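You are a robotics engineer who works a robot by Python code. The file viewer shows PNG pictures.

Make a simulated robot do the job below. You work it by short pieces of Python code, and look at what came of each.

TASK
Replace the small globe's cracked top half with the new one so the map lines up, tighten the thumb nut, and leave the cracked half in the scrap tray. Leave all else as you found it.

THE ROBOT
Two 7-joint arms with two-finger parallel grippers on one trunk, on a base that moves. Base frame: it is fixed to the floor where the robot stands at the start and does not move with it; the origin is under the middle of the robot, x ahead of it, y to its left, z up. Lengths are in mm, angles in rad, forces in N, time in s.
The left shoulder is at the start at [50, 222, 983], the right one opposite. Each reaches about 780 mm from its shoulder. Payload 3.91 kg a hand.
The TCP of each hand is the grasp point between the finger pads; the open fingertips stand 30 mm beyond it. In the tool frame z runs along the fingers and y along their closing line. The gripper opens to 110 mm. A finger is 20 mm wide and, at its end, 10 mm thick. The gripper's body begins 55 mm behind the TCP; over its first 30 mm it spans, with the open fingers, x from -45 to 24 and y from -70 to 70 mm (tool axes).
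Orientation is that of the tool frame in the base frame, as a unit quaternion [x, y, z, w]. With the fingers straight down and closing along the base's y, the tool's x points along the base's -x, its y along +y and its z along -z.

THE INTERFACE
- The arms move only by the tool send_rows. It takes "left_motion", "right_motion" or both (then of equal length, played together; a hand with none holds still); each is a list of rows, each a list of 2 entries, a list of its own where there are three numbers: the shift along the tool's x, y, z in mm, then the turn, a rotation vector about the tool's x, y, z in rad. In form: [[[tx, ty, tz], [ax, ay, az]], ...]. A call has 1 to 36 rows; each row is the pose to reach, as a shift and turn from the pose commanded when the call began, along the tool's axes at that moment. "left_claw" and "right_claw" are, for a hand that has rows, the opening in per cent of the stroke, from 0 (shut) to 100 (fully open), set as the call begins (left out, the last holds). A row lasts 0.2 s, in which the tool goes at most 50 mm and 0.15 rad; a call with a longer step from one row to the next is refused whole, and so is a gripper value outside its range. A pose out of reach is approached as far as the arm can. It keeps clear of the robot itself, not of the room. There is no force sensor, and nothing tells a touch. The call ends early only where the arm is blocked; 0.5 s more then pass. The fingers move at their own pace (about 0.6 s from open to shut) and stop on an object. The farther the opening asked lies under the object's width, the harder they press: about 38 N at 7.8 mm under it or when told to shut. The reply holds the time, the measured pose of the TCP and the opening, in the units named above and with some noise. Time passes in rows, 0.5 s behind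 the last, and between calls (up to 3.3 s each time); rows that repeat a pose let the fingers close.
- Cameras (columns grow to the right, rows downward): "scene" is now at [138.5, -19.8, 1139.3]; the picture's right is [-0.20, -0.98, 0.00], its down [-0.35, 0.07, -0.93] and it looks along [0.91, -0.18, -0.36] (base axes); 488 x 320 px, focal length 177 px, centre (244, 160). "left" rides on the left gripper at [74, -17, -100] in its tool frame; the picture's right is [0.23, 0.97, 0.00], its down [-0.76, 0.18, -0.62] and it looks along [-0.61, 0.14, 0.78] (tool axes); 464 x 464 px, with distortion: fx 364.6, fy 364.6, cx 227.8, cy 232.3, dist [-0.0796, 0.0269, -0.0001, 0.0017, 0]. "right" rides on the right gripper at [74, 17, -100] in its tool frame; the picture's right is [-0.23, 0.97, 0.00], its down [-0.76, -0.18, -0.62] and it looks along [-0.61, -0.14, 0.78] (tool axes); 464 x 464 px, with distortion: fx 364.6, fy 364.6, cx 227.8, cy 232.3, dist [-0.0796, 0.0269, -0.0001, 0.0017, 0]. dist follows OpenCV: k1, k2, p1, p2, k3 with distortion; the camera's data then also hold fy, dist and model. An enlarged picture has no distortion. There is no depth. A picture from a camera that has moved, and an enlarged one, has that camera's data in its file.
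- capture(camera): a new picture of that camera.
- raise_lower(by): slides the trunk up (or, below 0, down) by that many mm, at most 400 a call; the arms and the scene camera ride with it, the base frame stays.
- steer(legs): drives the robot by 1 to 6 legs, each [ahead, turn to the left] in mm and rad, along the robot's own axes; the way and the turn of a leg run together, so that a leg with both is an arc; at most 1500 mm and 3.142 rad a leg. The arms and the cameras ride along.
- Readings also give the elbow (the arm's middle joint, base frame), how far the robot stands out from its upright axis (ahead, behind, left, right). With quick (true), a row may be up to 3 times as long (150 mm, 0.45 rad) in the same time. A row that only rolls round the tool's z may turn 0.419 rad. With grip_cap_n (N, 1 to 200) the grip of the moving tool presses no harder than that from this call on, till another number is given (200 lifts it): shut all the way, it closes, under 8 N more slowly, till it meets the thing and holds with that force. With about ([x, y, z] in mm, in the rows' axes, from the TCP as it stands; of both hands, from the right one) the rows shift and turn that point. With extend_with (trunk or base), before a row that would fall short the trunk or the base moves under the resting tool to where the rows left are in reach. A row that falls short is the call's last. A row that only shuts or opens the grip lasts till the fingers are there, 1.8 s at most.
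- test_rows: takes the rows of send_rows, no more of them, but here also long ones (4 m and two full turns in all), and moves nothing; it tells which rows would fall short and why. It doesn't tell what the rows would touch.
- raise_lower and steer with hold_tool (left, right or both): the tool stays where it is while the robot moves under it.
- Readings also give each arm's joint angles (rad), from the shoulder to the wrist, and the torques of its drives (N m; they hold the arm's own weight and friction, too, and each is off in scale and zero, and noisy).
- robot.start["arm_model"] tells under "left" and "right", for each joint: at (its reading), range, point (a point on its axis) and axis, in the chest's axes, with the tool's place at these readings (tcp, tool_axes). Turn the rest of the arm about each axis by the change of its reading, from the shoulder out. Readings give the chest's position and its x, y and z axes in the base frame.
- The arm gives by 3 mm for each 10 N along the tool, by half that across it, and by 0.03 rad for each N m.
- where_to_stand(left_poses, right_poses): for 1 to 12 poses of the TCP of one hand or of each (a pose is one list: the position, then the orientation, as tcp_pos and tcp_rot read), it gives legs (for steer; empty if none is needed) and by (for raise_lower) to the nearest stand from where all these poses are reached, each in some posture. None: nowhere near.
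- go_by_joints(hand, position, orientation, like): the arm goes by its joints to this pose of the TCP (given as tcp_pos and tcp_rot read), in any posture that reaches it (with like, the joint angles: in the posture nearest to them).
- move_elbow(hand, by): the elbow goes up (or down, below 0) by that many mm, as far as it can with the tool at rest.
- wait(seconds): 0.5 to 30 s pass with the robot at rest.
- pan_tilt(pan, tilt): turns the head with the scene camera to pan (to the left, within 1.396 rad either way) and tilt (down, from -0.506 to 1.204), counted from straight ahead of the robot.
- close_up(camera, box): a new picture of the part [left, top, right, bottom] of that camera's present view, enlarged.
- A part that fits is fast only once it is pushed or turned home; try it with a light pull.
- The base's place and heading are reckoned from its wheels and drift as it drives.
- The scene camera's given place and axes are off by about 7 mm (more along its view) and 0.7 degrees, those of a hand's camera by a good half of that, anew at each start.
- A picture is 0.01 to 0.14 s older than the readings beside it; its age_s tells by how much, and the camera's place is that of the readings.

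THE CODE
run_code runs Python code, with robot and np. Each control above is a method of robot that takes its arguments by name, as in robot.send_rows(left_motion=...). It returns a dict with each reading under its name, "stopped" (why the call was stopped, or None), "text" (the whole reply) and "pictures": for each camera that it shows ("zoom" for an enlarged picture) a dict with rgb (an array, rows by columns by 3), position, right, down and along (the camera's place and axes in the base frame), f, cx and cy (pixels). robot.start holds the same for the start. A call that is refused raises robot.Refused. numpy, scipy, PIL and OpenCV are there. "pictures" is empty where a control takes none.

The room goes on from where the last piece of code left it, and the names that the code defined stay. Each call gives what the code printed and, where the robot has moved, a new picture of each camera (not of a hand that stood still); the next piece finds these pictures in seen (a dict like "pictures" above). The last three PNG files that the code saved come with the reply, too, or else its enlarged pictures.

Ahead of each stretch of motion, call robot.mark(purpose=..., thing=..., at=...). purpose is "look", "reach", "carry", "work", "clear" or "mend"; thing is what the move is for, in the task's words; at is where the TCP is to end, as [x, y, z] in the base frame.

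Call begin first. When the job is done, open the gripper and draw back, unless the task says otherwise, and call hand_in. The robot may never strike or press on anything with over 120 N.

Request:
begin()

```text
The code runs in /workdir/runs/start0.
time_s: 0.0
left_tcp_pos: [414.6, 199.0, 1083.7]
left_tcp_rot: [-0.001, 1.0, 0.0, 0.0]
left_finger_gap: 110.0
left_joint angles: [2.271, 0.653, -1.613, 1.433, -1.04, 2.011, -2.251]
left_joint torques: [10.39, -1.74, 4.19, -1.79, -0.03, 0.03, -0.01]
left_elbow: [240.8, 386.4, 1141.9]
right_tcp_pos: [393.3, -93.6, 1174.8]
right_tcp_rot: [0.0, 1.0, 0.0, -0.001]
right_finger_gap: 109.9
right_joint angles: [2.585, 0.229, -1.923, 1.028, -0.67, 2.011, -2.314]
right_joint torques: [10.53, 0.96, 2.5, -5.5, 0.05, -0.18, 0.05]
right_elbow: [209.3, -269.6, 1229.5]
trunk travel left (down, up): [-225.0, 257.0]
robot x, y, heading: [0.4, 1.6, -0.001]
stands out: [463.0, 293.0, 451.0, 344.0]
chest position: [0.3, 0.0, 983.6]
chest axes: [[1.0, 0.0, 0.0], [0.0, 1.0, 0.0], [0.0, 0.0, 1.0]]
head pan, tilt: [-0.199, 0.37]
at 0 s; pictures: scene, right, left
```

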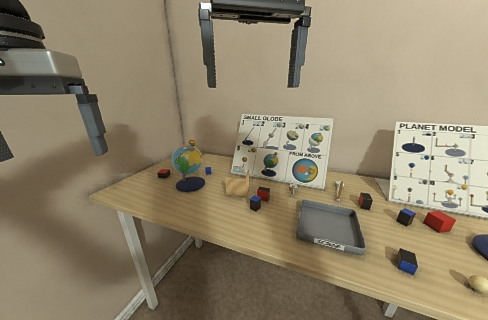

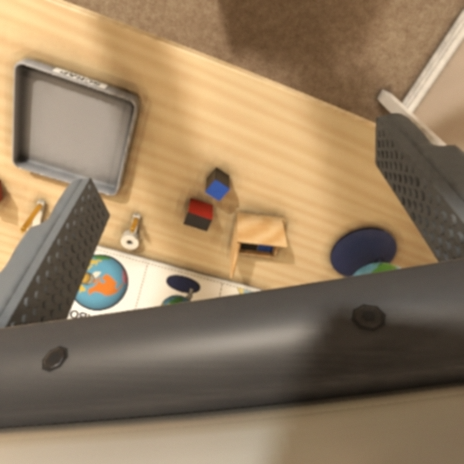

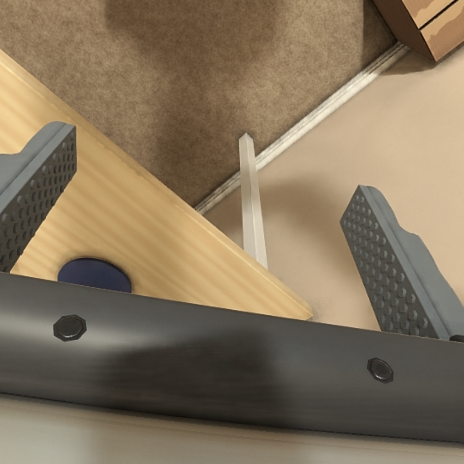

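```python
from PIL import Image
import json
print(robot.start.keys())
print(robot.start["arm_model"])
def save(p,name,scale=1):
    im=Image.fromarray(p['rgb'].astype(np.uint8))
    if scale!=1: im=im.resize((int(im.width*scale),int(im.height*scale)),Image.LANCZOS)
    im.save(name)
def zoom(cam,box,name):
    r=robot.close_up(camera=cam,box=box)
    p=r['pictures']['zoom']
    save(p,name)
    return p
z1=zoom('scene',[225,105,345,195],'z1.png')
z2=zoom('scene',[150,125,270,215],'z2.png')
z3=zoom('scene',[270,160,400,260],'z3.png')
print({k:v for k,v in z1.items() if k!='rgb'}, z1['rgb'].shape)
```

```text
dict_keys(['stopped', 'text', 'time_s', 'left_tcp_pos', 'left_tcp_rot', 'left_finger_gap', 'left_joint angles', 'left_joint torques', 'left_elbow', 'right_tcp_pos', 'right_tcp_rot', 'right_finger_gap', 'right_joint angles', 'right_joint torques', 'right_elbow', 'trunk travel left (down, up)', 'robot x, y, heading', 'stands out', 'chest position', 'chest axes', 'head pan, tilt', 'pictures', 'arm_model'])
{'left': {'at': [2.27032, 0.6531, -1.61286, 1.43326, -1.04074, 2.00992, -2.25078], 'range': [[-1.15192, 2.96706], [-0.40143, 2.56563], [-2.56563, 2.56563], [0.03491, 2.51327], [-2.86234, 2.86234], [-2.00713, 2.00713], [-3.00197, 3.00197]], 'point': [[50.0, 157.8, 0.0], [50.0, 222.2, 0.0], [104.3, 276.5, 45.7], [240.7, 387.2, 159.4], [303.9, 336.7, 207.7], [415.6, 199.0, 291.0], [415.6, 199.0, 236.0]], 'axis': [[0.0, -1.0, 0.0], [-0.6439, 0.0, 0.7651], [-0.6077, -0.6076, -0.5114], [0.6238, 0.0334, -0.7809], [-0.5702, 0.7027, -0.4255], [0.7766, 0.63, -0.0002], [0.0, 0.0004, 1.0]], 'slides': [False, False, False, False, False, False, False], 'tcp': [415.6, 199.0, 101.0], 'tool_axes': [[-1.0, -0.0016, 0.0], [-0.0016, 1.0, -0.0004], [0.0, -0.0004, -1.0]]}, 'right': {'at':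 [2.58413, 0.22794, -1.923, 1.0273, -0.6709, 2.00992, -2.315], 'range': [[-1.15192, 2.96706], [-0.40143, 2.56563], [-2.56563, 2.56563], [0.03491, 2.51327], [-2.86234, 2.86234], [-2.00713, 2.00713], [-3.00197, 3.00197]], 'point': [[50.0, -157.8, 0.0], [50.0, -222.2, 0.0], [96.0, -242.4, 73.8], [211.5, -271.2, 246.0], [272.6, -223.2, 299.4], [392.6, -92.8, 382.7], [392.7, -92.8, 327.7]], 'axis': [[0.0, -1.0, 0.0], [0.8486, 0.0, -0.529], [0.5153, -0.2259, 0.8267], [-0.7553, 0.336, 0.5627], [0.6131, 0.6657, 0.4254], [-0.7356, 0.6774, 0.0], [0.0002, 0.0001, -1.0]], 'slides': [False, False, False, False, False, False, False], 'tcp': [392.7, -92.8, 192.7], 'tool_axes': [[-1.0, 0.0, -0.0002], [0.0, 1.0, 0.0001], [0.0002, 0.0001, -1.0]]}}
{'position': array([ 138.5,  -19.8, 1139.3]), 'right': array([-0.1973, -0.9803,  0.    ]), 'down': array([-0.3544,  0.0713, -0.9324]), 'along': array([ 0.914 , -0.184 , -0.3615]), 'f': 628.8, 'cx': 98.2, 'cy': 195.6, 'age_s': 0.099} (320, 488, 3)
at 0 s; pictures: z1.png, z2.png, z3.png
```

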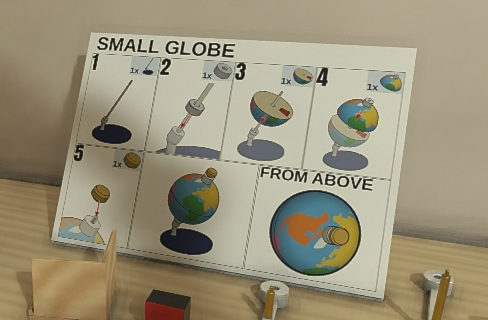

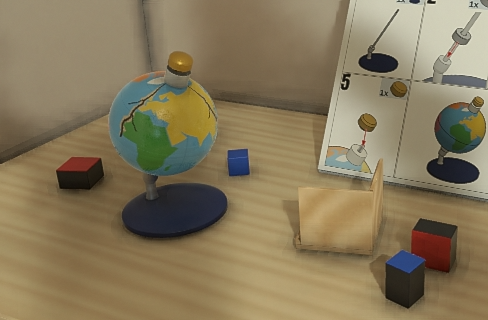

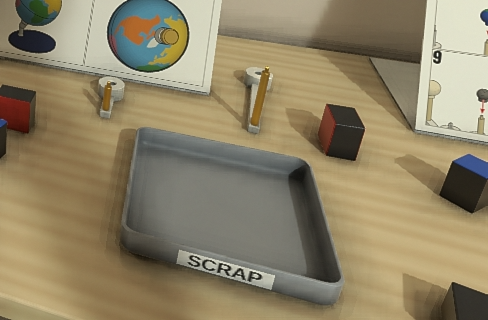

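```python
def zoom(cam,box,name,scale=2):
    r=robot.close_up(camera=cam,box=box)
    p=r['pictures']['zoom']
    save(p,name,scale)
    return p
z1=zoom('scene',[262,112,340,163],'z1.png')
z2=zoom('scene',[150,135,235,195],'z2.png')
z3=zoom('scene',[228,140,328,195],'z3.png')
```

```text
at 0 s; pictures: z1.png, z2.png, z3.png
```

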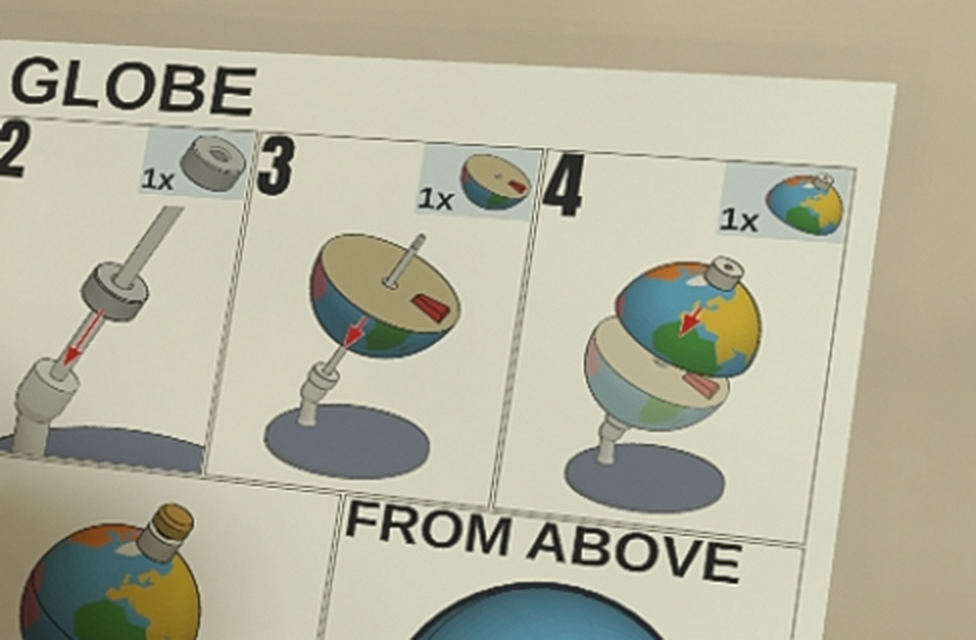

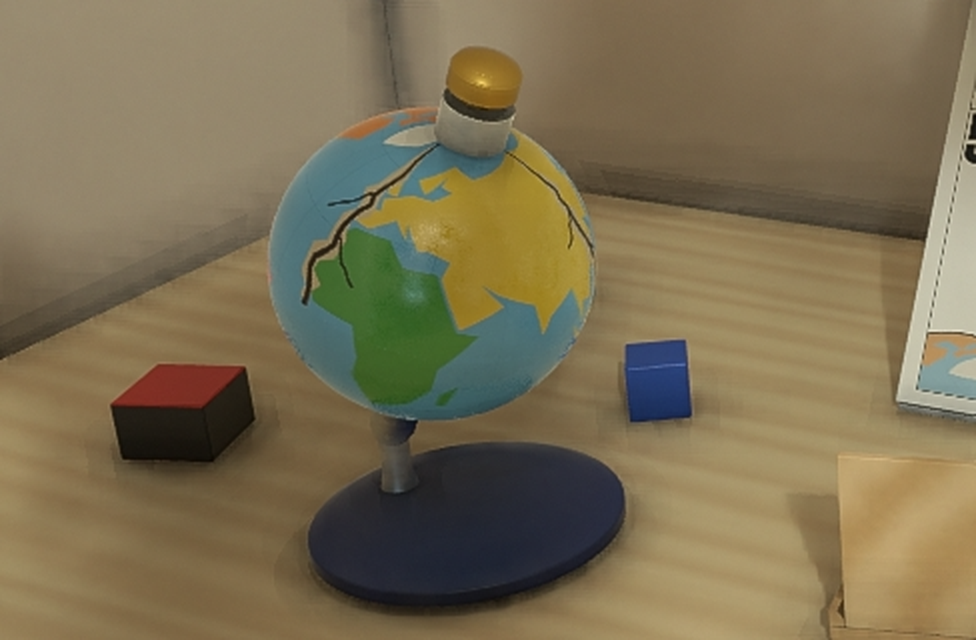

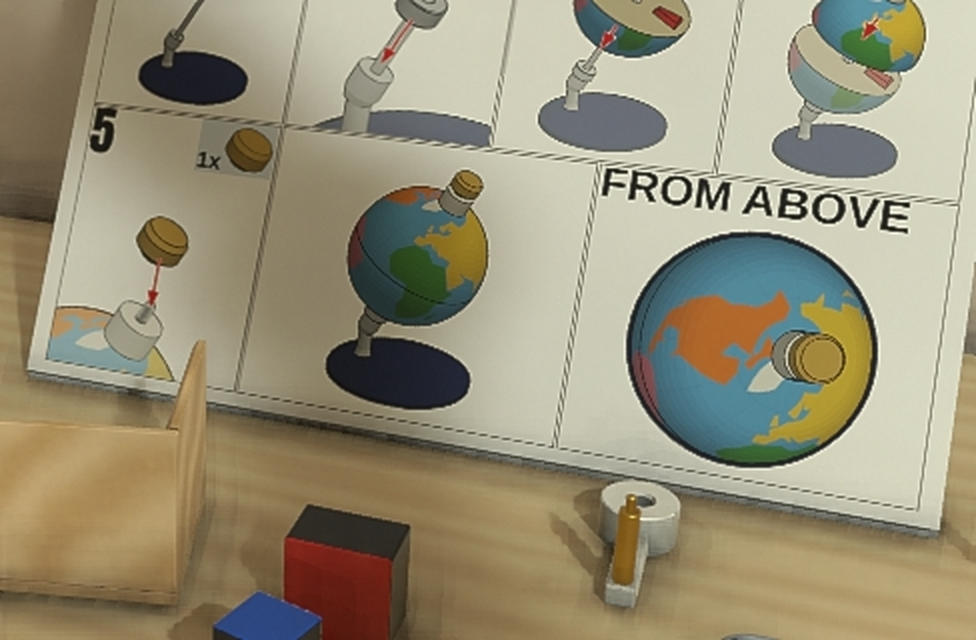

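```python
z4=zoom('right',[200,180,320,300],'z4.png')
z5=zoom('right',[300,190,420,310],'z5.png')
z6=zoom('scene',[230,112,300,158],'z6.png')
```

```text
at 0 s; pictures: z4.png, z5.png, z6.png
```

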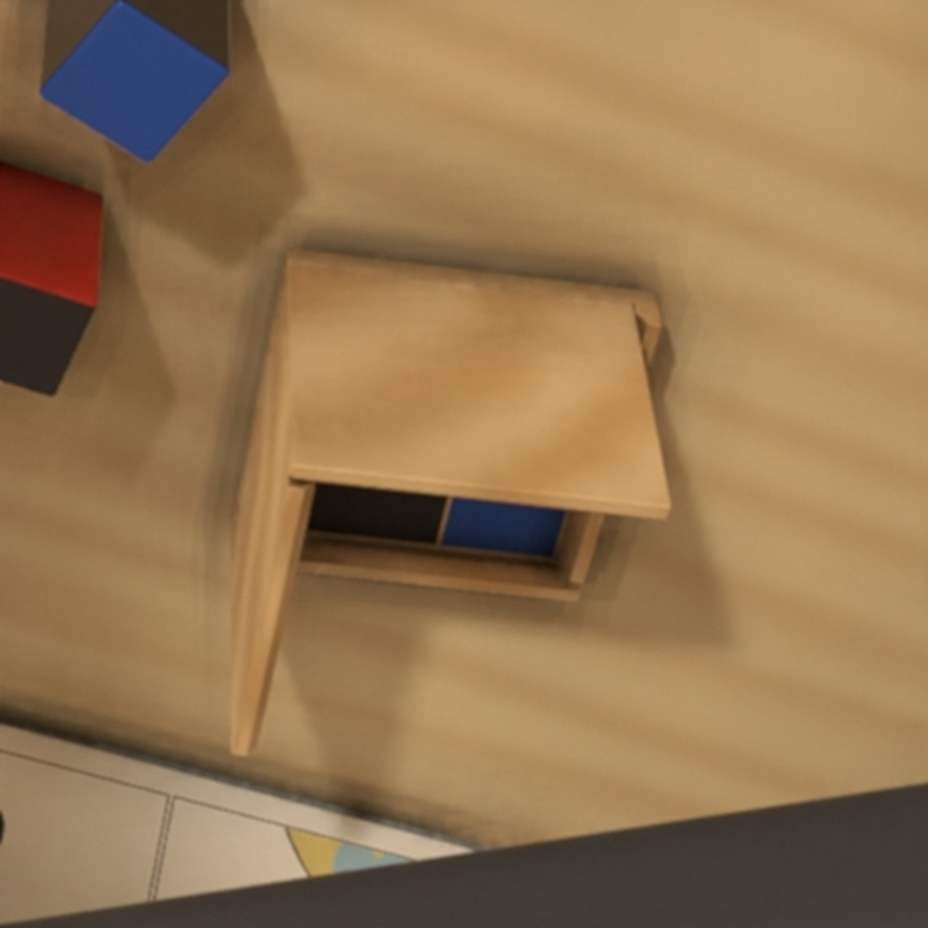

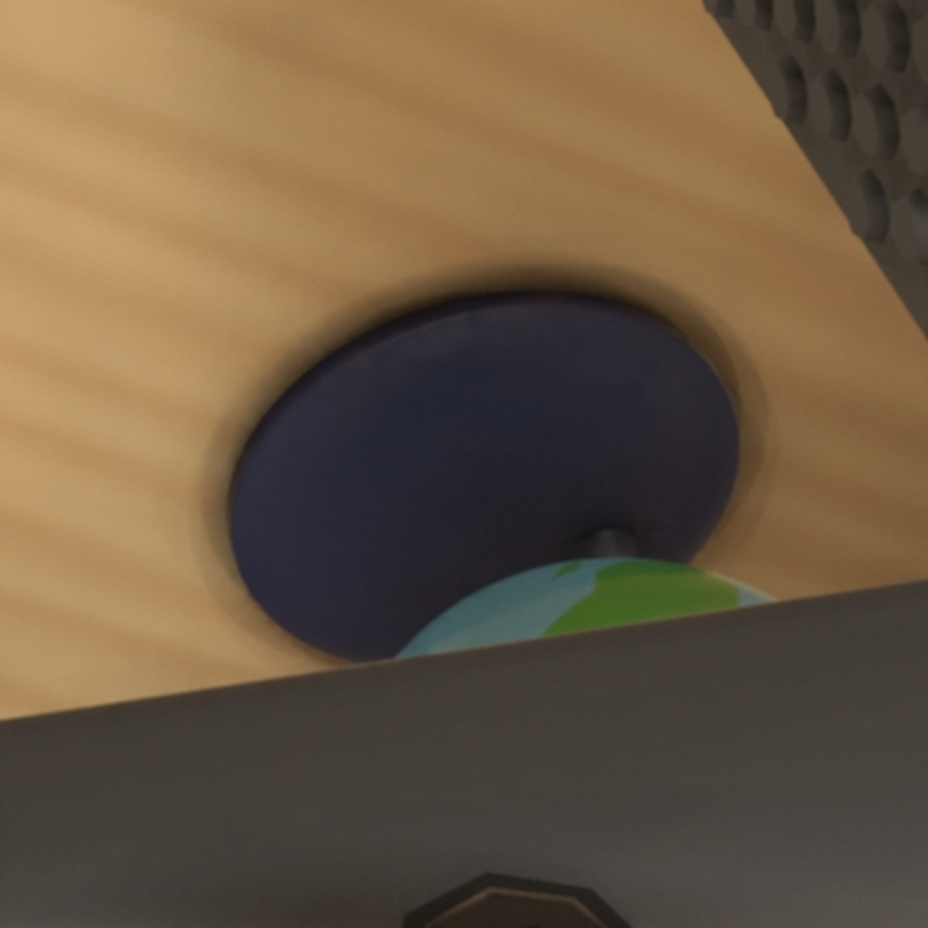

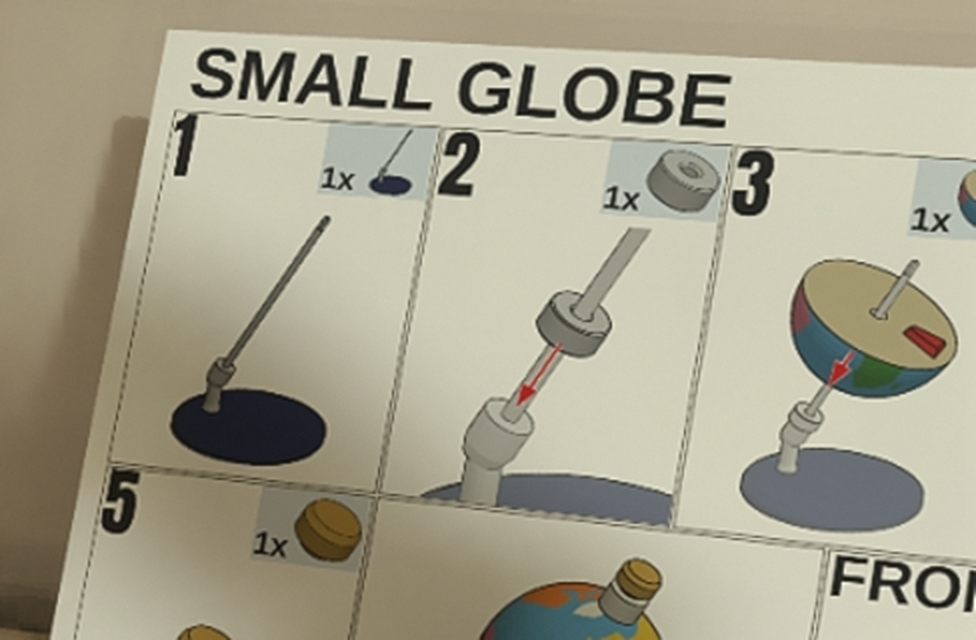

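```python
S0=robot.start['pictures']
robot.mark(purpose="look", thing="new top half", at=[393.3,-93.6,1174.8])
r=robot.pan_tilt(pan=-0.95, tilt=0.5)
print(r['text'])
```

```text
time_s: 1.5
left_tcp_pos: [414.6, 198.9, 1083.7]
left_tcp_rot: [-0.001, 1.0, 0.0, 0.0]
left_finger_gap: 110.0
left_joint angles: [2.271, 0.653, -1.613, 1.433, -1.04, 2.011, -2.251]
left_joint torques: [10.67, -2.21, 4.19, -1.69, 0.01, -0.03, -0.13]
left_elbow: [240.8, 386.4, 1141.9]
right_tcp_pos: [393.3, -93.5, 1174.7]
right_tcp_rot: [0.0, 1.0, 0.0, -0.001]
right_finger_gap: 109.9
right_joint angles: [2.585, 0.229, -1.923, 1.028, -0.67, 2.011, -2.314]
right_joint torques: [10.69, 0.87, 2.37, -5.39, 0.05, -0.17, 0.04]
right_elbow: [209.3, -269.6, 1229.5]
trunk travel left (down, up): [-225.0, 257.0]
robot x, y, heading: [0.4, 1.6, -0.001]
stands out: [463.0, 293.0, 451.0, 344.0]
chest position: [0.3, 0.0, 983.6]
chest axes: [[1.0, 0.0, 0.0], [0.0, 1.0, 0.0], [0.0, 0.0, 1.0]]
head pan, tilt: [-0.951, 0.499]
at 2 s; pictures: scene
```

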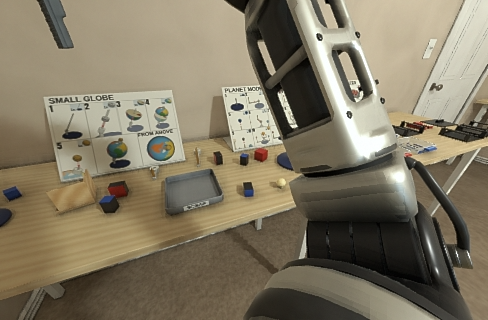

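```python
S1=seen['scene']
print({k:v for k,v in S1.items() if k!='rgb'})
z=zoom('scene',[210,110,330,200],'z1.png')
z=zoom('scene',[380,95,488,170],'z2.png')
z=zoom('scene',[0,90,190,230],'z3.png')
```

```text
{'position': array([  97. ,  -79.8, 1126.4]), 'right': array([-0.8137, -0.5813,  0.    ]), 'down': array([-0.2784,  0.3898, -0.8778]), 'along': array([ 0.5103, -0.7143, -0.479 ]), 'f': 176.9, 'cx': 244.0, 'cy': 160.0, 'age_s': 0.096}
at 2 s; pictures: z1.png, z2.png, z3.png
```

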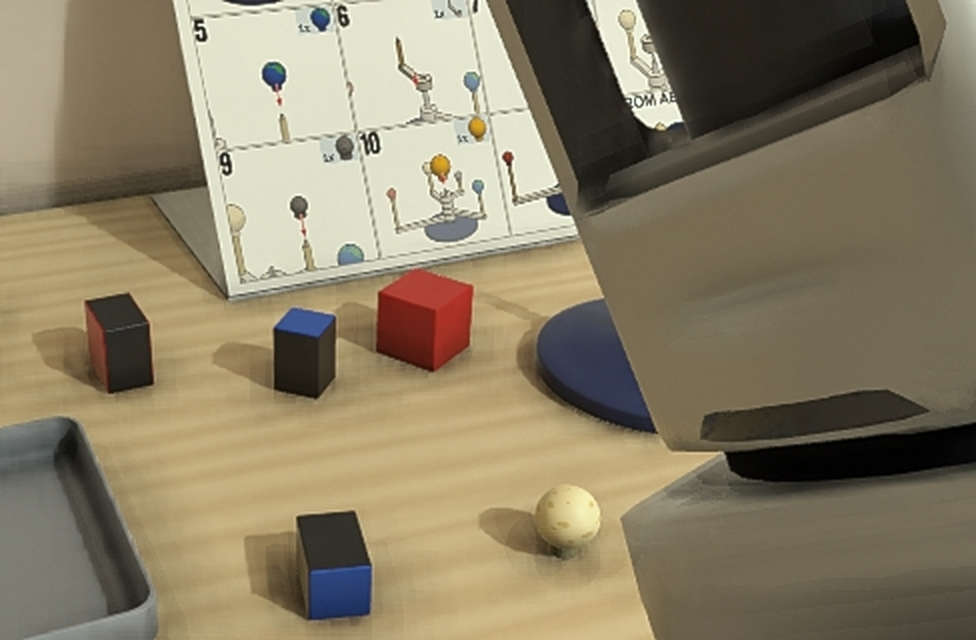

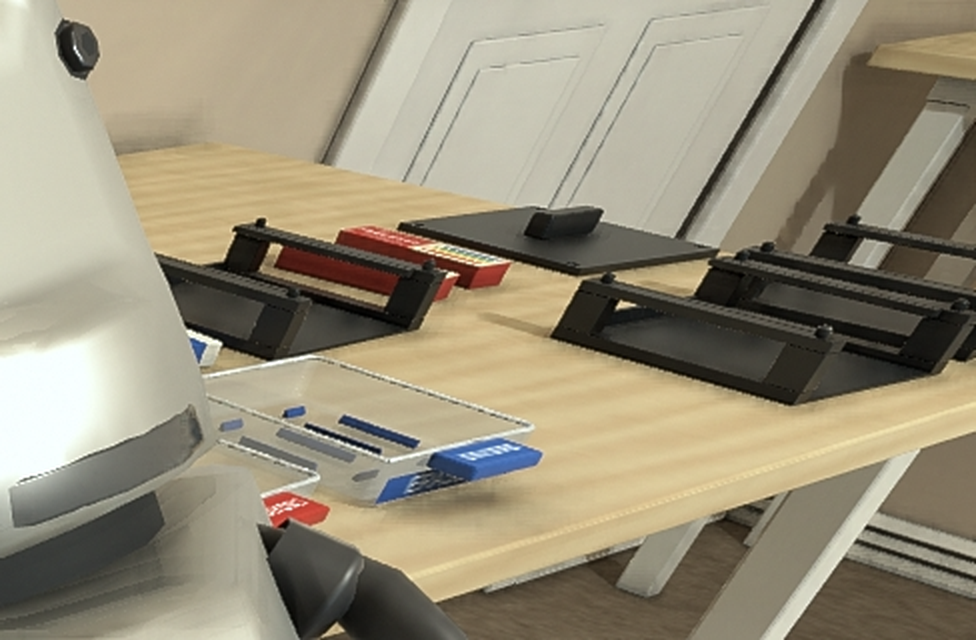

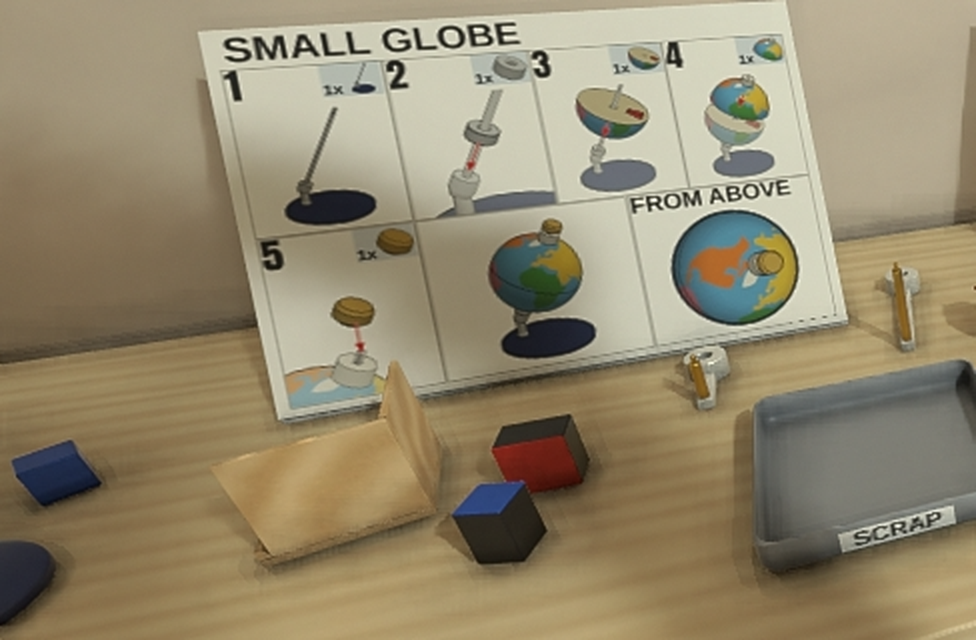

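```python
import cv2
from scipy.spatial.transform import Rotation as R
def ray(p,u,v):
    if 'dist' in p and p['dist'] is not None:
        K=np.array([[p['f'],0,p['cx']],[0,p.get('fy',p['f']),p['cy']],[0,0,1.]])
        x,y=cv2.undistortPoints(np.array([[[u,v]]],float),K,np.array(p['dist'],float))[0,0]
    else:
        x=(u-p['cx'])/p['f']; y=(v-p['cy'])/p['f']
    d=np.array(p['along'])+x*np.array(p['right'])+y*np.array(p['down'])
    return np.array(p['position'],float), d/np.linalg.norm(d)
def onz(p,u,v,z):
    o,d=ray(p,u,v); return o+d*(z-o[2])/d[2]
def tri(rays):
    A=np.zeros((3,3));b=np.zeros(3)
    for o,d in rays:
        M=np.eye(3)-np.outer(d,d);A+=M;b+=M@o
    x=np.linalg.solve(A,b)
    return x,[float(np.linalg.norm(np.cross(x-o,d))) for o,d in rays]
def proj(p,X):
    X=np.atleast_2d(X)-np.array(p['position'])
    x=X@np.array(p['right']);y=X@np.array(p['down']);z=X@np.array(p['along'])
    x=x/z;y=y/z
    if 'dist' in p and p['dist'] is not None:
        k1,k2,p1,p2,k3=p['dist'];r2=x*x+y*y
        s=1+k1*r2+k2*r2*r2+k3*r2**3
        x,y=x*s+2*p1*x*y+p2*(r2+2*x*x),y*s+p1*(r2+2*y*y)+2*p2*x*y
    return np.stack([p['cx']+p['f']*x,p['cy']+p.get('fy',p['f'])*y],-1)
print({k:v for k,v in S0['right'].items() if k!='rgb'})
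print({k:v for k,v in S0['scene'].items() if k!='rgb'})
np.set_printoptions(precision=3,suppress=True)
print('base',tri([ray(S0['scene'],190.5,184),ray(S0['right'],363,253)]))
print('blue top',tri([ray(S0['scene'],255,199),ray(S0['right'],217.5,190.5)]))
print('tray corner',tri([ray(S0['scene'],364,255),ray(S0['right'],17,62)]))
print('table corner',tri([ray(S0['scene'],90,194),ray(S0['left'],313,318)]))
for uv in [(90,194),(175,152),(300,262),(488,316),(350,172)]:
    print(uv,onz(S0['scene'],*uv,750))
for uv in [(0,292),(290,203),(400,165),(488,145),(395,112)]:
    print(uv,onz(S1,*uv,750))
```

```text
{'position': array([ 319.7,  -75.5, 1275.9]), 'right': array([2.277e-01, 9.737e-01, 4.000e-04]), 'down': array([ 0.761 , -0.1781,  0.6239]), 'along': array([ 0.6075, -0.1417, -0.7816]), 'f': 364.6, 'cx': 227.8, 'cy': 232.3, 'fy': 364.6, 'dist': array([-0.0796,  0.0269, -0.0001,  0.0017,  0.    ]), 'model': 'radial', 'age_s': 0.091}
{'position': array([ 138.5,  -19.8, 1139.3]), 'right': array([-0.1973, -0.9803,  0.    ]), 'down': array([-0.3544,  0.0713, -0.9324]), 'along': array([ 0.914 , -0.184 , -0.3615]), 'f': 176.9, 'cx': 244.0, 'cy': 160.0, 'age_s': 0.099}
base (array([801.003,  65.478, 789.268]), [2.2711585735335142, 2.271158573533516])
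blue top (array([ 590.915, -149.891,  827.129]), [4.015320256863271, 4.015320256863143])
tray corner (array([ 366.921, -346.245,  803.172]), [8.836033250829102, 8.83603325082909])
table corner (array([823.723, 446.719, 771.974]), [5.645840193398002, 5.645840193398107])
(90, 194) [871.187 472.023 750.   ]
(175, 152) [1366.115  218.098  750.   ]
(300, 262) [ 418.723 -216.033  750.   ]
(488, 316) [ 246.809 -504.316  750.   ]
(350, 172) [ 845.827 -722.39   750.   ]
(0, 292) [569.958  45.785 750.   ]
(290, 203) [ 222.601 -498.786  750.   ]
(400, 165) [ -63.728 -988.21   750.   ]
(488, 145) [ -450.468 -1521.086   750.   ]
(395, 112) [  -72.938 -2137.122   750.   ]
at 2 s; pictures: none, as the robot has not moved
```

```python
print(onz(S0['left'],437,62,0), onz(S0['left'],246,135,0))
robot.mark(purpose="look", thing="new top half", at=[277,-294,1175])
r=robot.steer(legs=[[0,-0.58]])
print(r['text'])
```

```text
[453.534 872.338   0.   ] [829.332 358.164   0.   ]
time_s: 3.6
left_tcp_pos: [454.2, -66.7, 1084.5]
left_tcp_rot: [0.292, 0.956, 0.0, 0.0]
left_finger_gap: 110.0
left_joint angles: [2.271, 0.654, -1.611, 1.435, -1.04, 2.011, -2.248]
left_joint torques: [11.22, -1.74, 4.48, -1.95, 0.08, 0.0, -0.01]
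left_elbow: [416.8, 188.5, 1145.5]
right_tcp_pos: [272.3, -295.5, 1175.2]
right_tcp_rot: [0.292, 0.956, 0.0, 0.0]
right_finger_gap: 109.9
right_joint angles: [2.583, 0.229, -1.922, 1.028, -0.672, 2.011, -2.314]
right_joint torques: [10.22, 0.66, 2.43, -5.73, 0.0, -0.11, 0.04]
right_elbow: [27.1, -342.1, 1229.0]
trunk travel left (down, up): [-225.0, 257.0]
robot x, y, heading: [2.0, 0.4, -0.595]
stands out: [463.0, 293.0, 451.0, 344.0]
chest position: [0.4, 0.2, 983.6]
chest axes: [[0.8288, -0.5595, 0.0001], [0.5595, 0.8288, -0.0003], [0.0001, 0.0003, 1.0]]
head pan, tilt: [-0.951, 0.499]
at 4 s; pictures: scene, right, left
```

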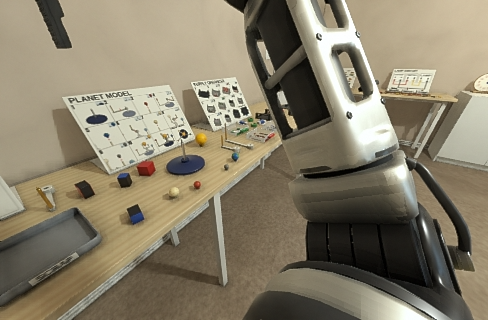

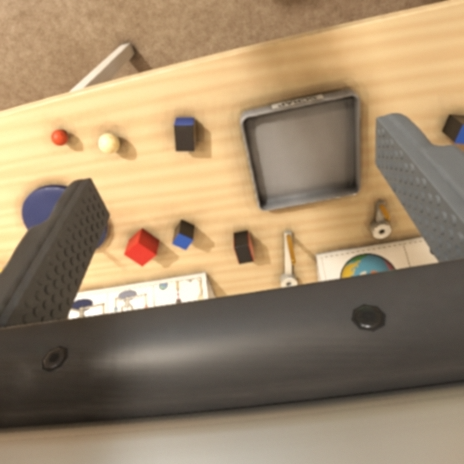

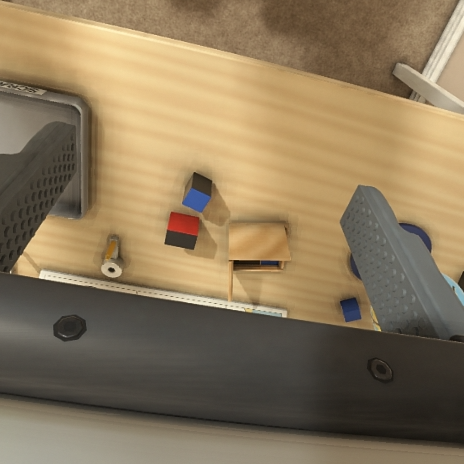

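```python
S2=dict(seen)
z=zoom('scene',[160,95,300,200],'z1.png')
z=zoom('scene',[215,100,290,155],'z2.png')
z=zoom('scene',[340,50,488,150],'z3.png')
```

```text
at 4 s; pictures: z1.png, z2.png, z3.png
```

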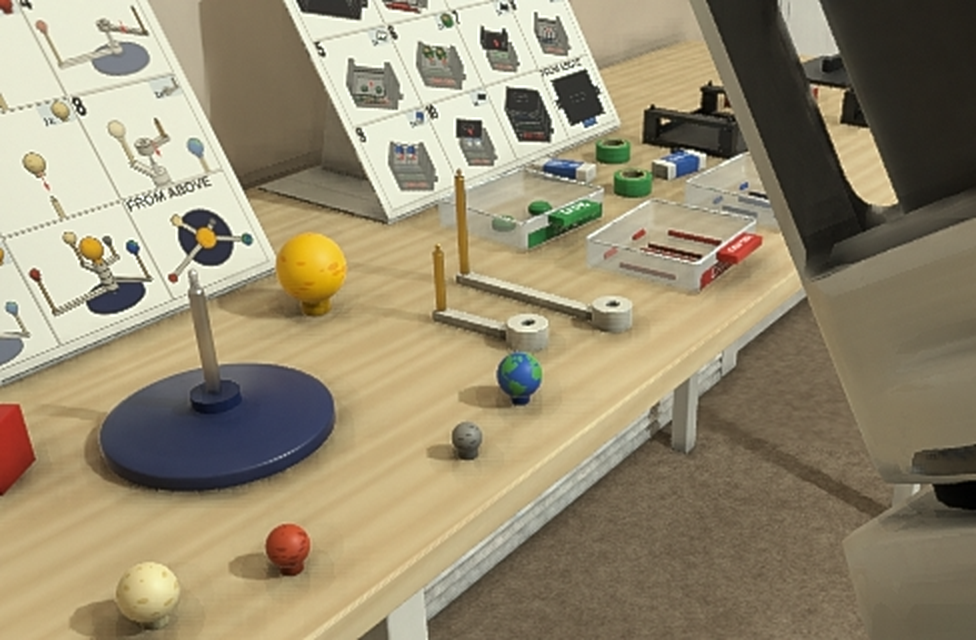

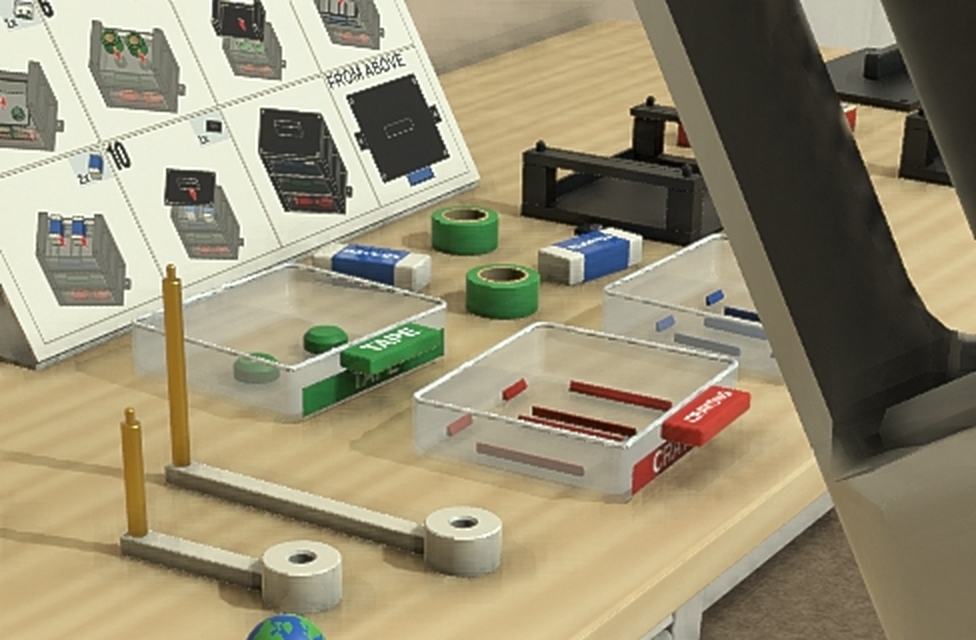

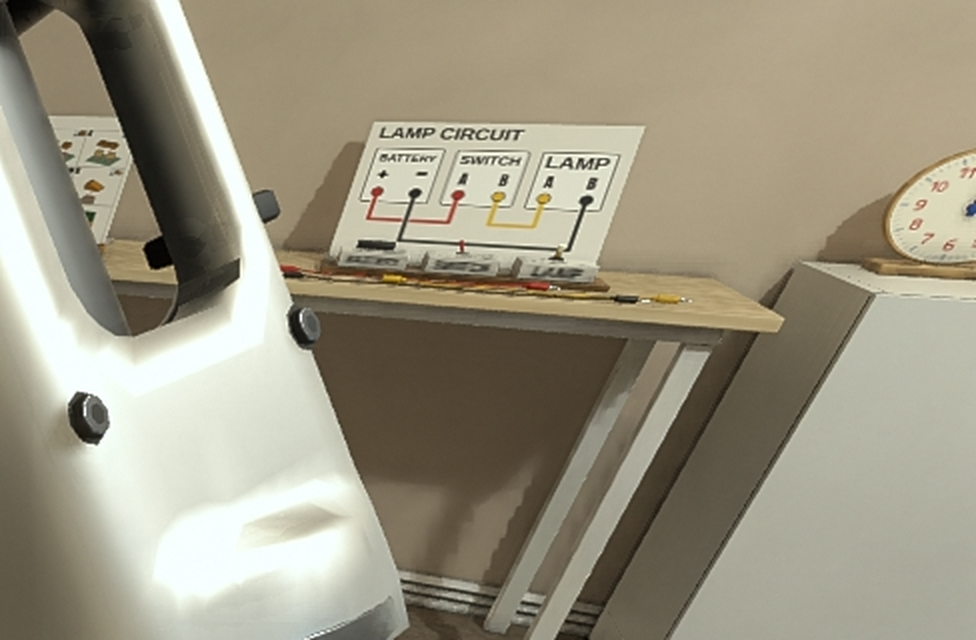

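```python
robot.mark(purpose="look", thing="new top half", at=[272,-295,1175])
r=robot.pan_tilt(pan=1.39, tilt=0.3)
```

```text
at 6 s; pictures: scene
```

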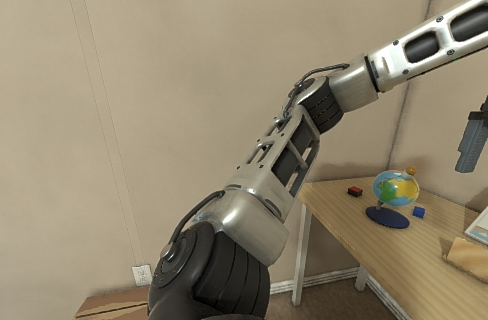

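```python
S3=seen['scene']
G3=zoom('scene',[350,160,440,235],'z1.png')
z=zoom('scene',[300,140,488,290],'z2.png')
z=zoom('scene',[60,250,180,320],'z3.png')
```

```text
at 6 s; pictures: z1.png, z2.png, z3.png
```

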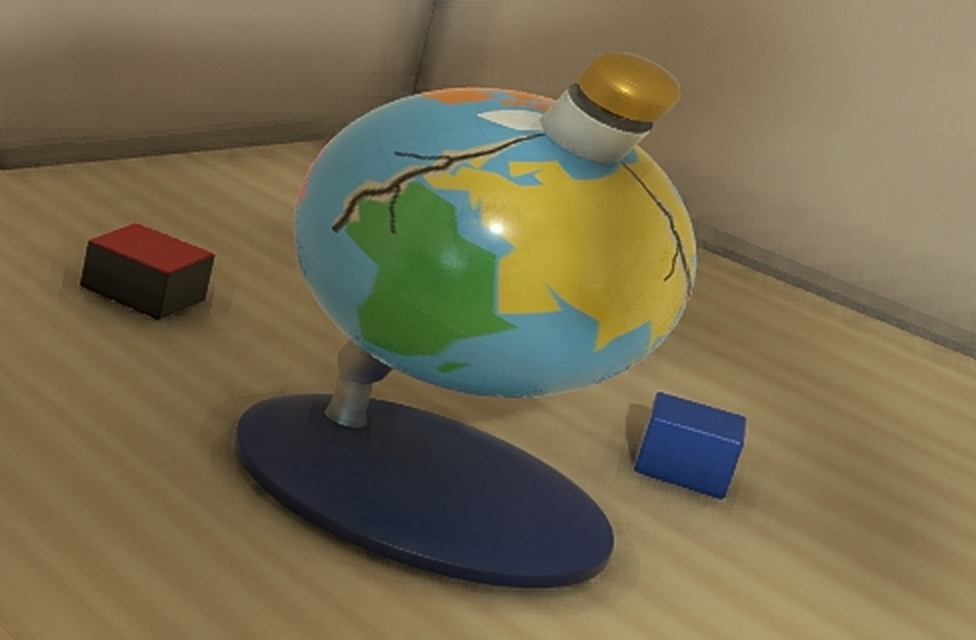

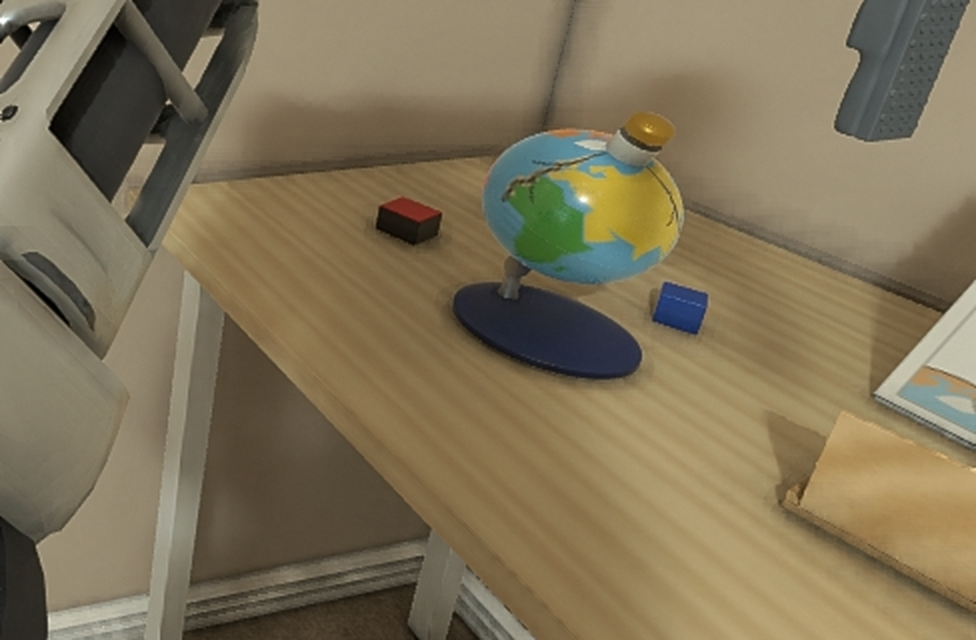

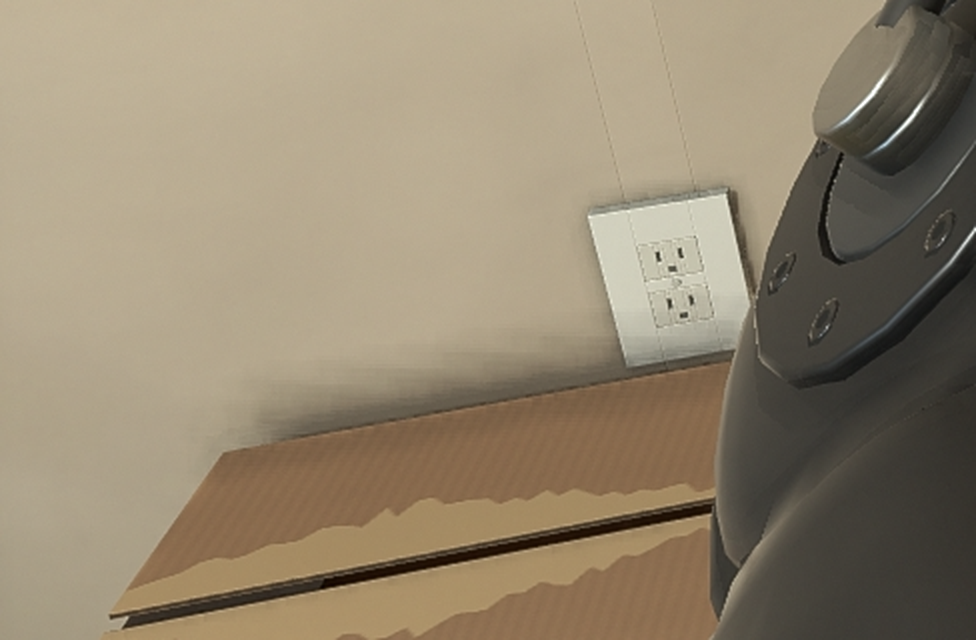

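```python
robot.mark(purpose="look", thing="new top half", at=[-390,-100,1175])
r=robot.pan_tilt(pan=0.0, tilt=0.2)
S4=r['pictures']['scene']; save(S4,'s4.png',2)
r=robot.steer(legs=[[0,-2.1]])
print(r['text'])
```

```text
Traceback (most recent call last):
  File "code11", line 4, in <module>
    S4=r['pictures']['scene']; save(S4,'s4.png',2)
       ~~~~~~~~~~~~~^^^^^^^^^
KeyError: 'scene'
at 8 s; pictures: scene
```

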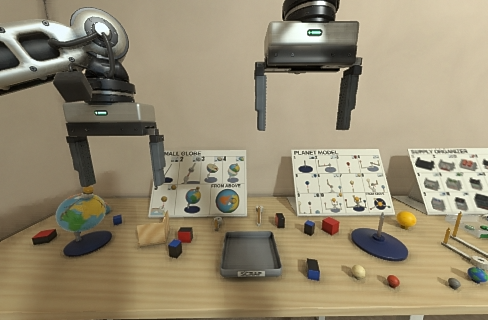

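```python
S4=seen['scene']
G4=zoom('scene',[30,175,150,265],'z1.png')
r=robot.steer(legs=[[0,-2.1]])
print(r['text'])
```

```text
time_s: 13.4
left_tcp_pos: [-309.1, -341.1, 1083.5]
left_tcp_rot: [0.981, 0.193, 0.001, 0.0]
left_finger_gap: 110.0
left_joint angles: [2.269, 0.654, -1.609, 1.436, -1.04, 2.012, -2.248]
left_joint torques: [10.46, -1.77, 3.98, -1.34, 0.0, -0.02, -0.08]
left_elbow: [-76.2, -450.3, 1140.8]
right_tcp_pos: [-398.9, -61.6, 1175.7]
right_tcp_rot: [0.981, 0.192, 0.0, 0.001]
right_finger_gap: 109.9
right_joint angles: [2.583, 0.229, -1.922, 1.026, -0.674, 2.011, -2.314]
right_joint torques: [10.21, 0.54, 2.36, -5.59, 0.02, -0.16, 0.03]
right_elbow: [-301.1, 172.2, 1228.6]
trunk travel left (down, up): [-225.0, 257.0]
robot x, y, heading: [2.4, 1.0, -2.753]
stands out: [463.0, 293.0, 451.0, 344.0]
chest position: [0.3, -0.1, 983.6]
chest axes: [[-0.9262, -0.3771, -0.0001], [0.3771, -0.9262, 0.0], [-0.0001, 0.0, 1.0]]
head pan, tilt: [0.0, 0.202]
at 13 s; pictures: scene, right, left, z1.png
```

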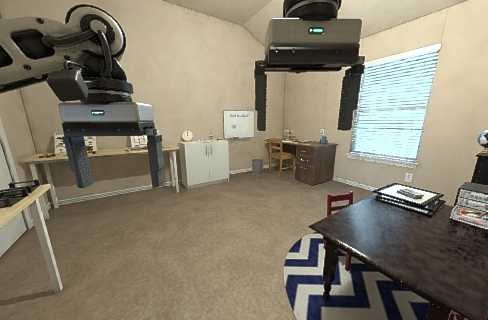

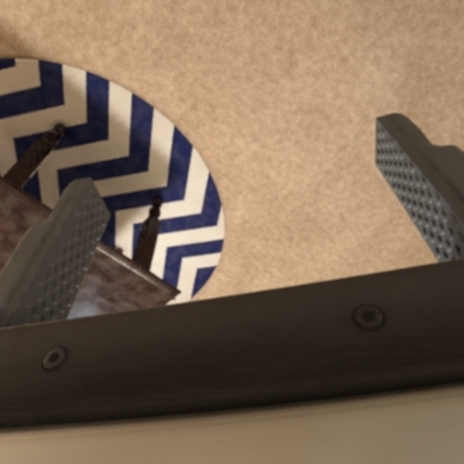

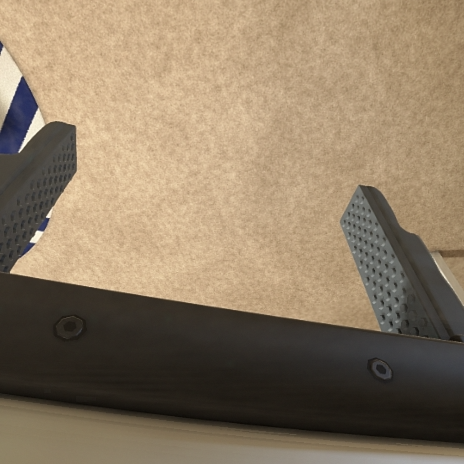

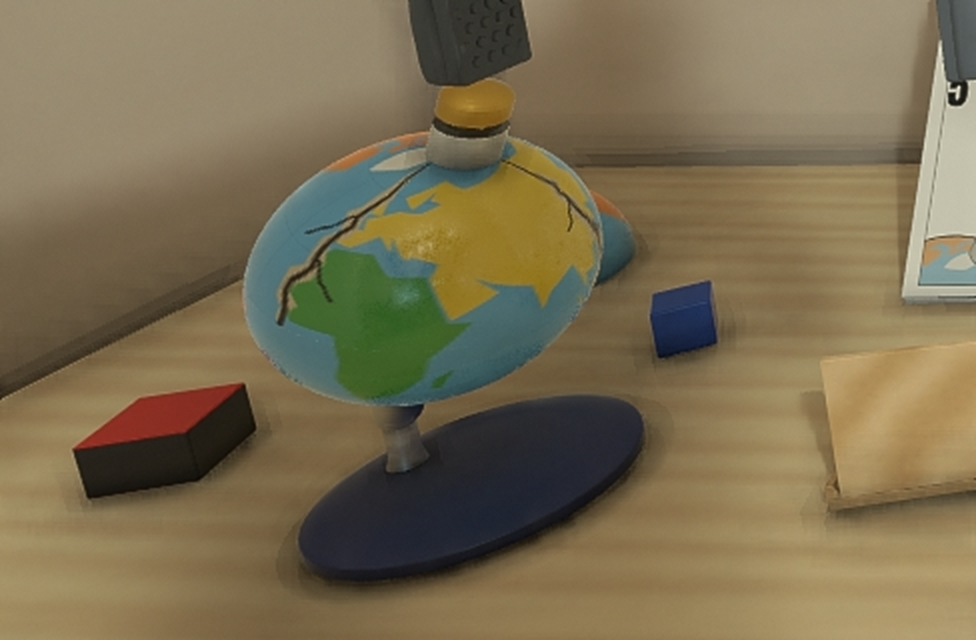

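```python
G0=z2
th=-0.595
nT=np.array([np.cos(th),np.sin(th),0]); lT=np.array([-np.sin(th),np.cos(th),0])
def T(p): p=np.array(p); return np.array([p@nT,p@lT,p[2]])
def W(n,l,z): return n*nT+l*lT+np.array([0,0,z])
def rz(p,u,v): return ray(p,u/2,v/2)
for nm,a,b,c in [('nut top',(487,65),(634,73),(477,96)),('post foot',(399,487),(346,420),(406,466)),('india',(544,333),(597,351),(542,307)),('horn',(476,336),(517,325),(470,323)),('crack end',(305,303),(335,231),(281,324))]:
    x,e=tri([rz(G0,*a),rz(G3,*b),rz(G4,*c)]); print(nm,x,T(x),np.round(e,1))
print('wall',T(onz(S0['left'],200,214,0)),T(onz(S0['left'],408,52,0)),'box',T(onz(S0['left'],437,62,0)))
for uv in [(76,314),(87,299),(150,288)]: print('box top',T(onz(S3,*uv,300)))
for uv in [(0,305),(244,309),(488,312)]: print('edge',T(onz(S4,*uv,780)))
for uv in [(0,243),(50,214),(130,196),(270,194)]: print('back edge',T(onz(S4,*uv,780)))
print('new half edge',T(onz(G4,636/2,250/2,782)),T(onz(G4,600/2,283/2,782)))
print('tray',[T(onz(S4,*uv,805)) for uv in [(219,270),(281,270),(273,231),(225,231)]])
```

```text
nut top [941.024  52.172 929.759] [750.065 570.659 929.759] [3.4 3.5 5.5]
post foot [1000.185  119.581  707.302] [761.276 659.643 707.302] [3.8 3.8 5.1]
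india [922.253  38.845 814.305] [741.989 549.1   814.305] [3.  2.4 3.7]
horn [906.254  65.067 821.925] [714.043 561.849 821.925] [3.5 2.9 4.3]
crack end [922.77  134.407 836.169] [688.854 628.529 836.169] [3.6 3.1 4.6]
wall [840.909 889.496   0.   ] [-57.913 889.16    0.   ] box [-113.36   976.635    0.   ]
box top [-547.673  746.199  300.   ]
box top [-541.458  807.033  300.   ]
box top [-274.114  809.436  300.   ]
edge [445.79  517.615 780.   ]
edge [438.338   0.625 780.   ]
edge [ 433.15  -497.143  780.   ]
back edge [644.224 786.603 780.   ]
back edge [830.91  826.516 780.   ]
back edge [1022.519  607.234  780.   ]
back edge [1050.984 -140.493  780.   ]
new half edge [861.536 590.1   782.   ] [820.885 581.273 782.   ]
tray [array([511.667,  62.019, 805.   ]), array([511.905, -89.956, 805.   ]), array([672.811, -95.933, 805.   ]), array([672.56 ,  64.491, 805.   ])]
at 13 s; pictures: none, as the robot has not moved
```

```python
# table height from hand cameras
print('blue top',tri([ray(S2['left'],196.5,199),ray(S0['right'],217.5,190.5),ray(S0['scene'],255,199)]))
print('blue small',tri([ray(S2['left'],350,310),ray(S0['scene'],208.5,171)]))
print('ring',tri([ray(S2['left'],111.5,269),ray(S0['right'],129.5,242),ray(S2['right'],382,232)]))
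print('box foot corner',tri([ray(S2['left'],229,224),ray(S0['right'],237.3,212.5)]))
for zt in (775,785):
  for p,pts in [(G0,[(309,535),(625,497),(440,602),(520,444),(350,483),(560,573)]),(G3,[(237,440),(612,540),(540,583),(300,394),(400,548),(500,450)]),(G4,[(299,538),(643,420),(370,578),(580,396),(520,538),(450,420)])]:
    P=np.array([T(onz(p,u/2,v/2,zt+4)) for u,v in pts])[:,:2]
    A=np.c_[2*P,np.ones(len(P))];s=np.linalg.lstsq(A,(P**2).sum(1),rcond=None)[0]
    print(zt,s[:2],np.sqrt(s[2]+s[0]**2+s[1]**2))
  print([T(onz(p,u/2,v/2,zt+8)) for p,(u,v) in [(G0,(399,485)),(G3,(346,418)),(G4,(406,464))]])
print(T(onz(S0['left'],437,62,200)),T(onz(S0['left'],365,0,0)),T(onz(S0['left'],400,42,0)))
for uv in [(76,314),(87,299),(150,288)]: print('box top',T(onz(S3,*uv,200)))
save(S0['left'],'a.png',2)
```

```text
blue top (array([ 587.907, -151.7  ,  830.784]), [5.372989179671798, 1.4500001256266066, 6.797036547808655])
blue small (array([900.835, -12.642, 795.468]), [6.905078281421797, 6.905078281421779])
ring (array([ 681.23 , -341.107,  789.249]), [2.235777755268859, 3.7198960225459077, 1.537343649996849])
box foot corner (array([ 628.044, -132.678,  838.85 ]), [1.4207691666913358, 1.4207691666913467])
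775 [645.367 520.975] 62.38128970838701
775 [639.967 530.652] 60.50960734629555
775 [650.955 505.805] 62.92847228670732
[array([650.095, 559.068, 783.   ]), array([647.433, 568.212, 783.   ]), array([654.129, 542.315, 783.   ])]
785 [630.946 508.215] 60.649918914367795
785 [624.141 518.921] 58.86308741850531
785 [637.444 492.403] 61.26060925233587
[array([635.38 , 545.096, 793.   ]), array([631.227, 555.317, 793.   ]), array([640.387, 527.792, 793.   ])]
[-63.739 869.504 200.   ] [-30.353 679.744   0.   ] [-52.714 846.9     0.   ]
box top [-619.264  822.595  200.   ]
box top [-612.316  890.616  200.   ]
box top [-313.39   893.302  200.   ]
at 13 s; pictures: a.png
```

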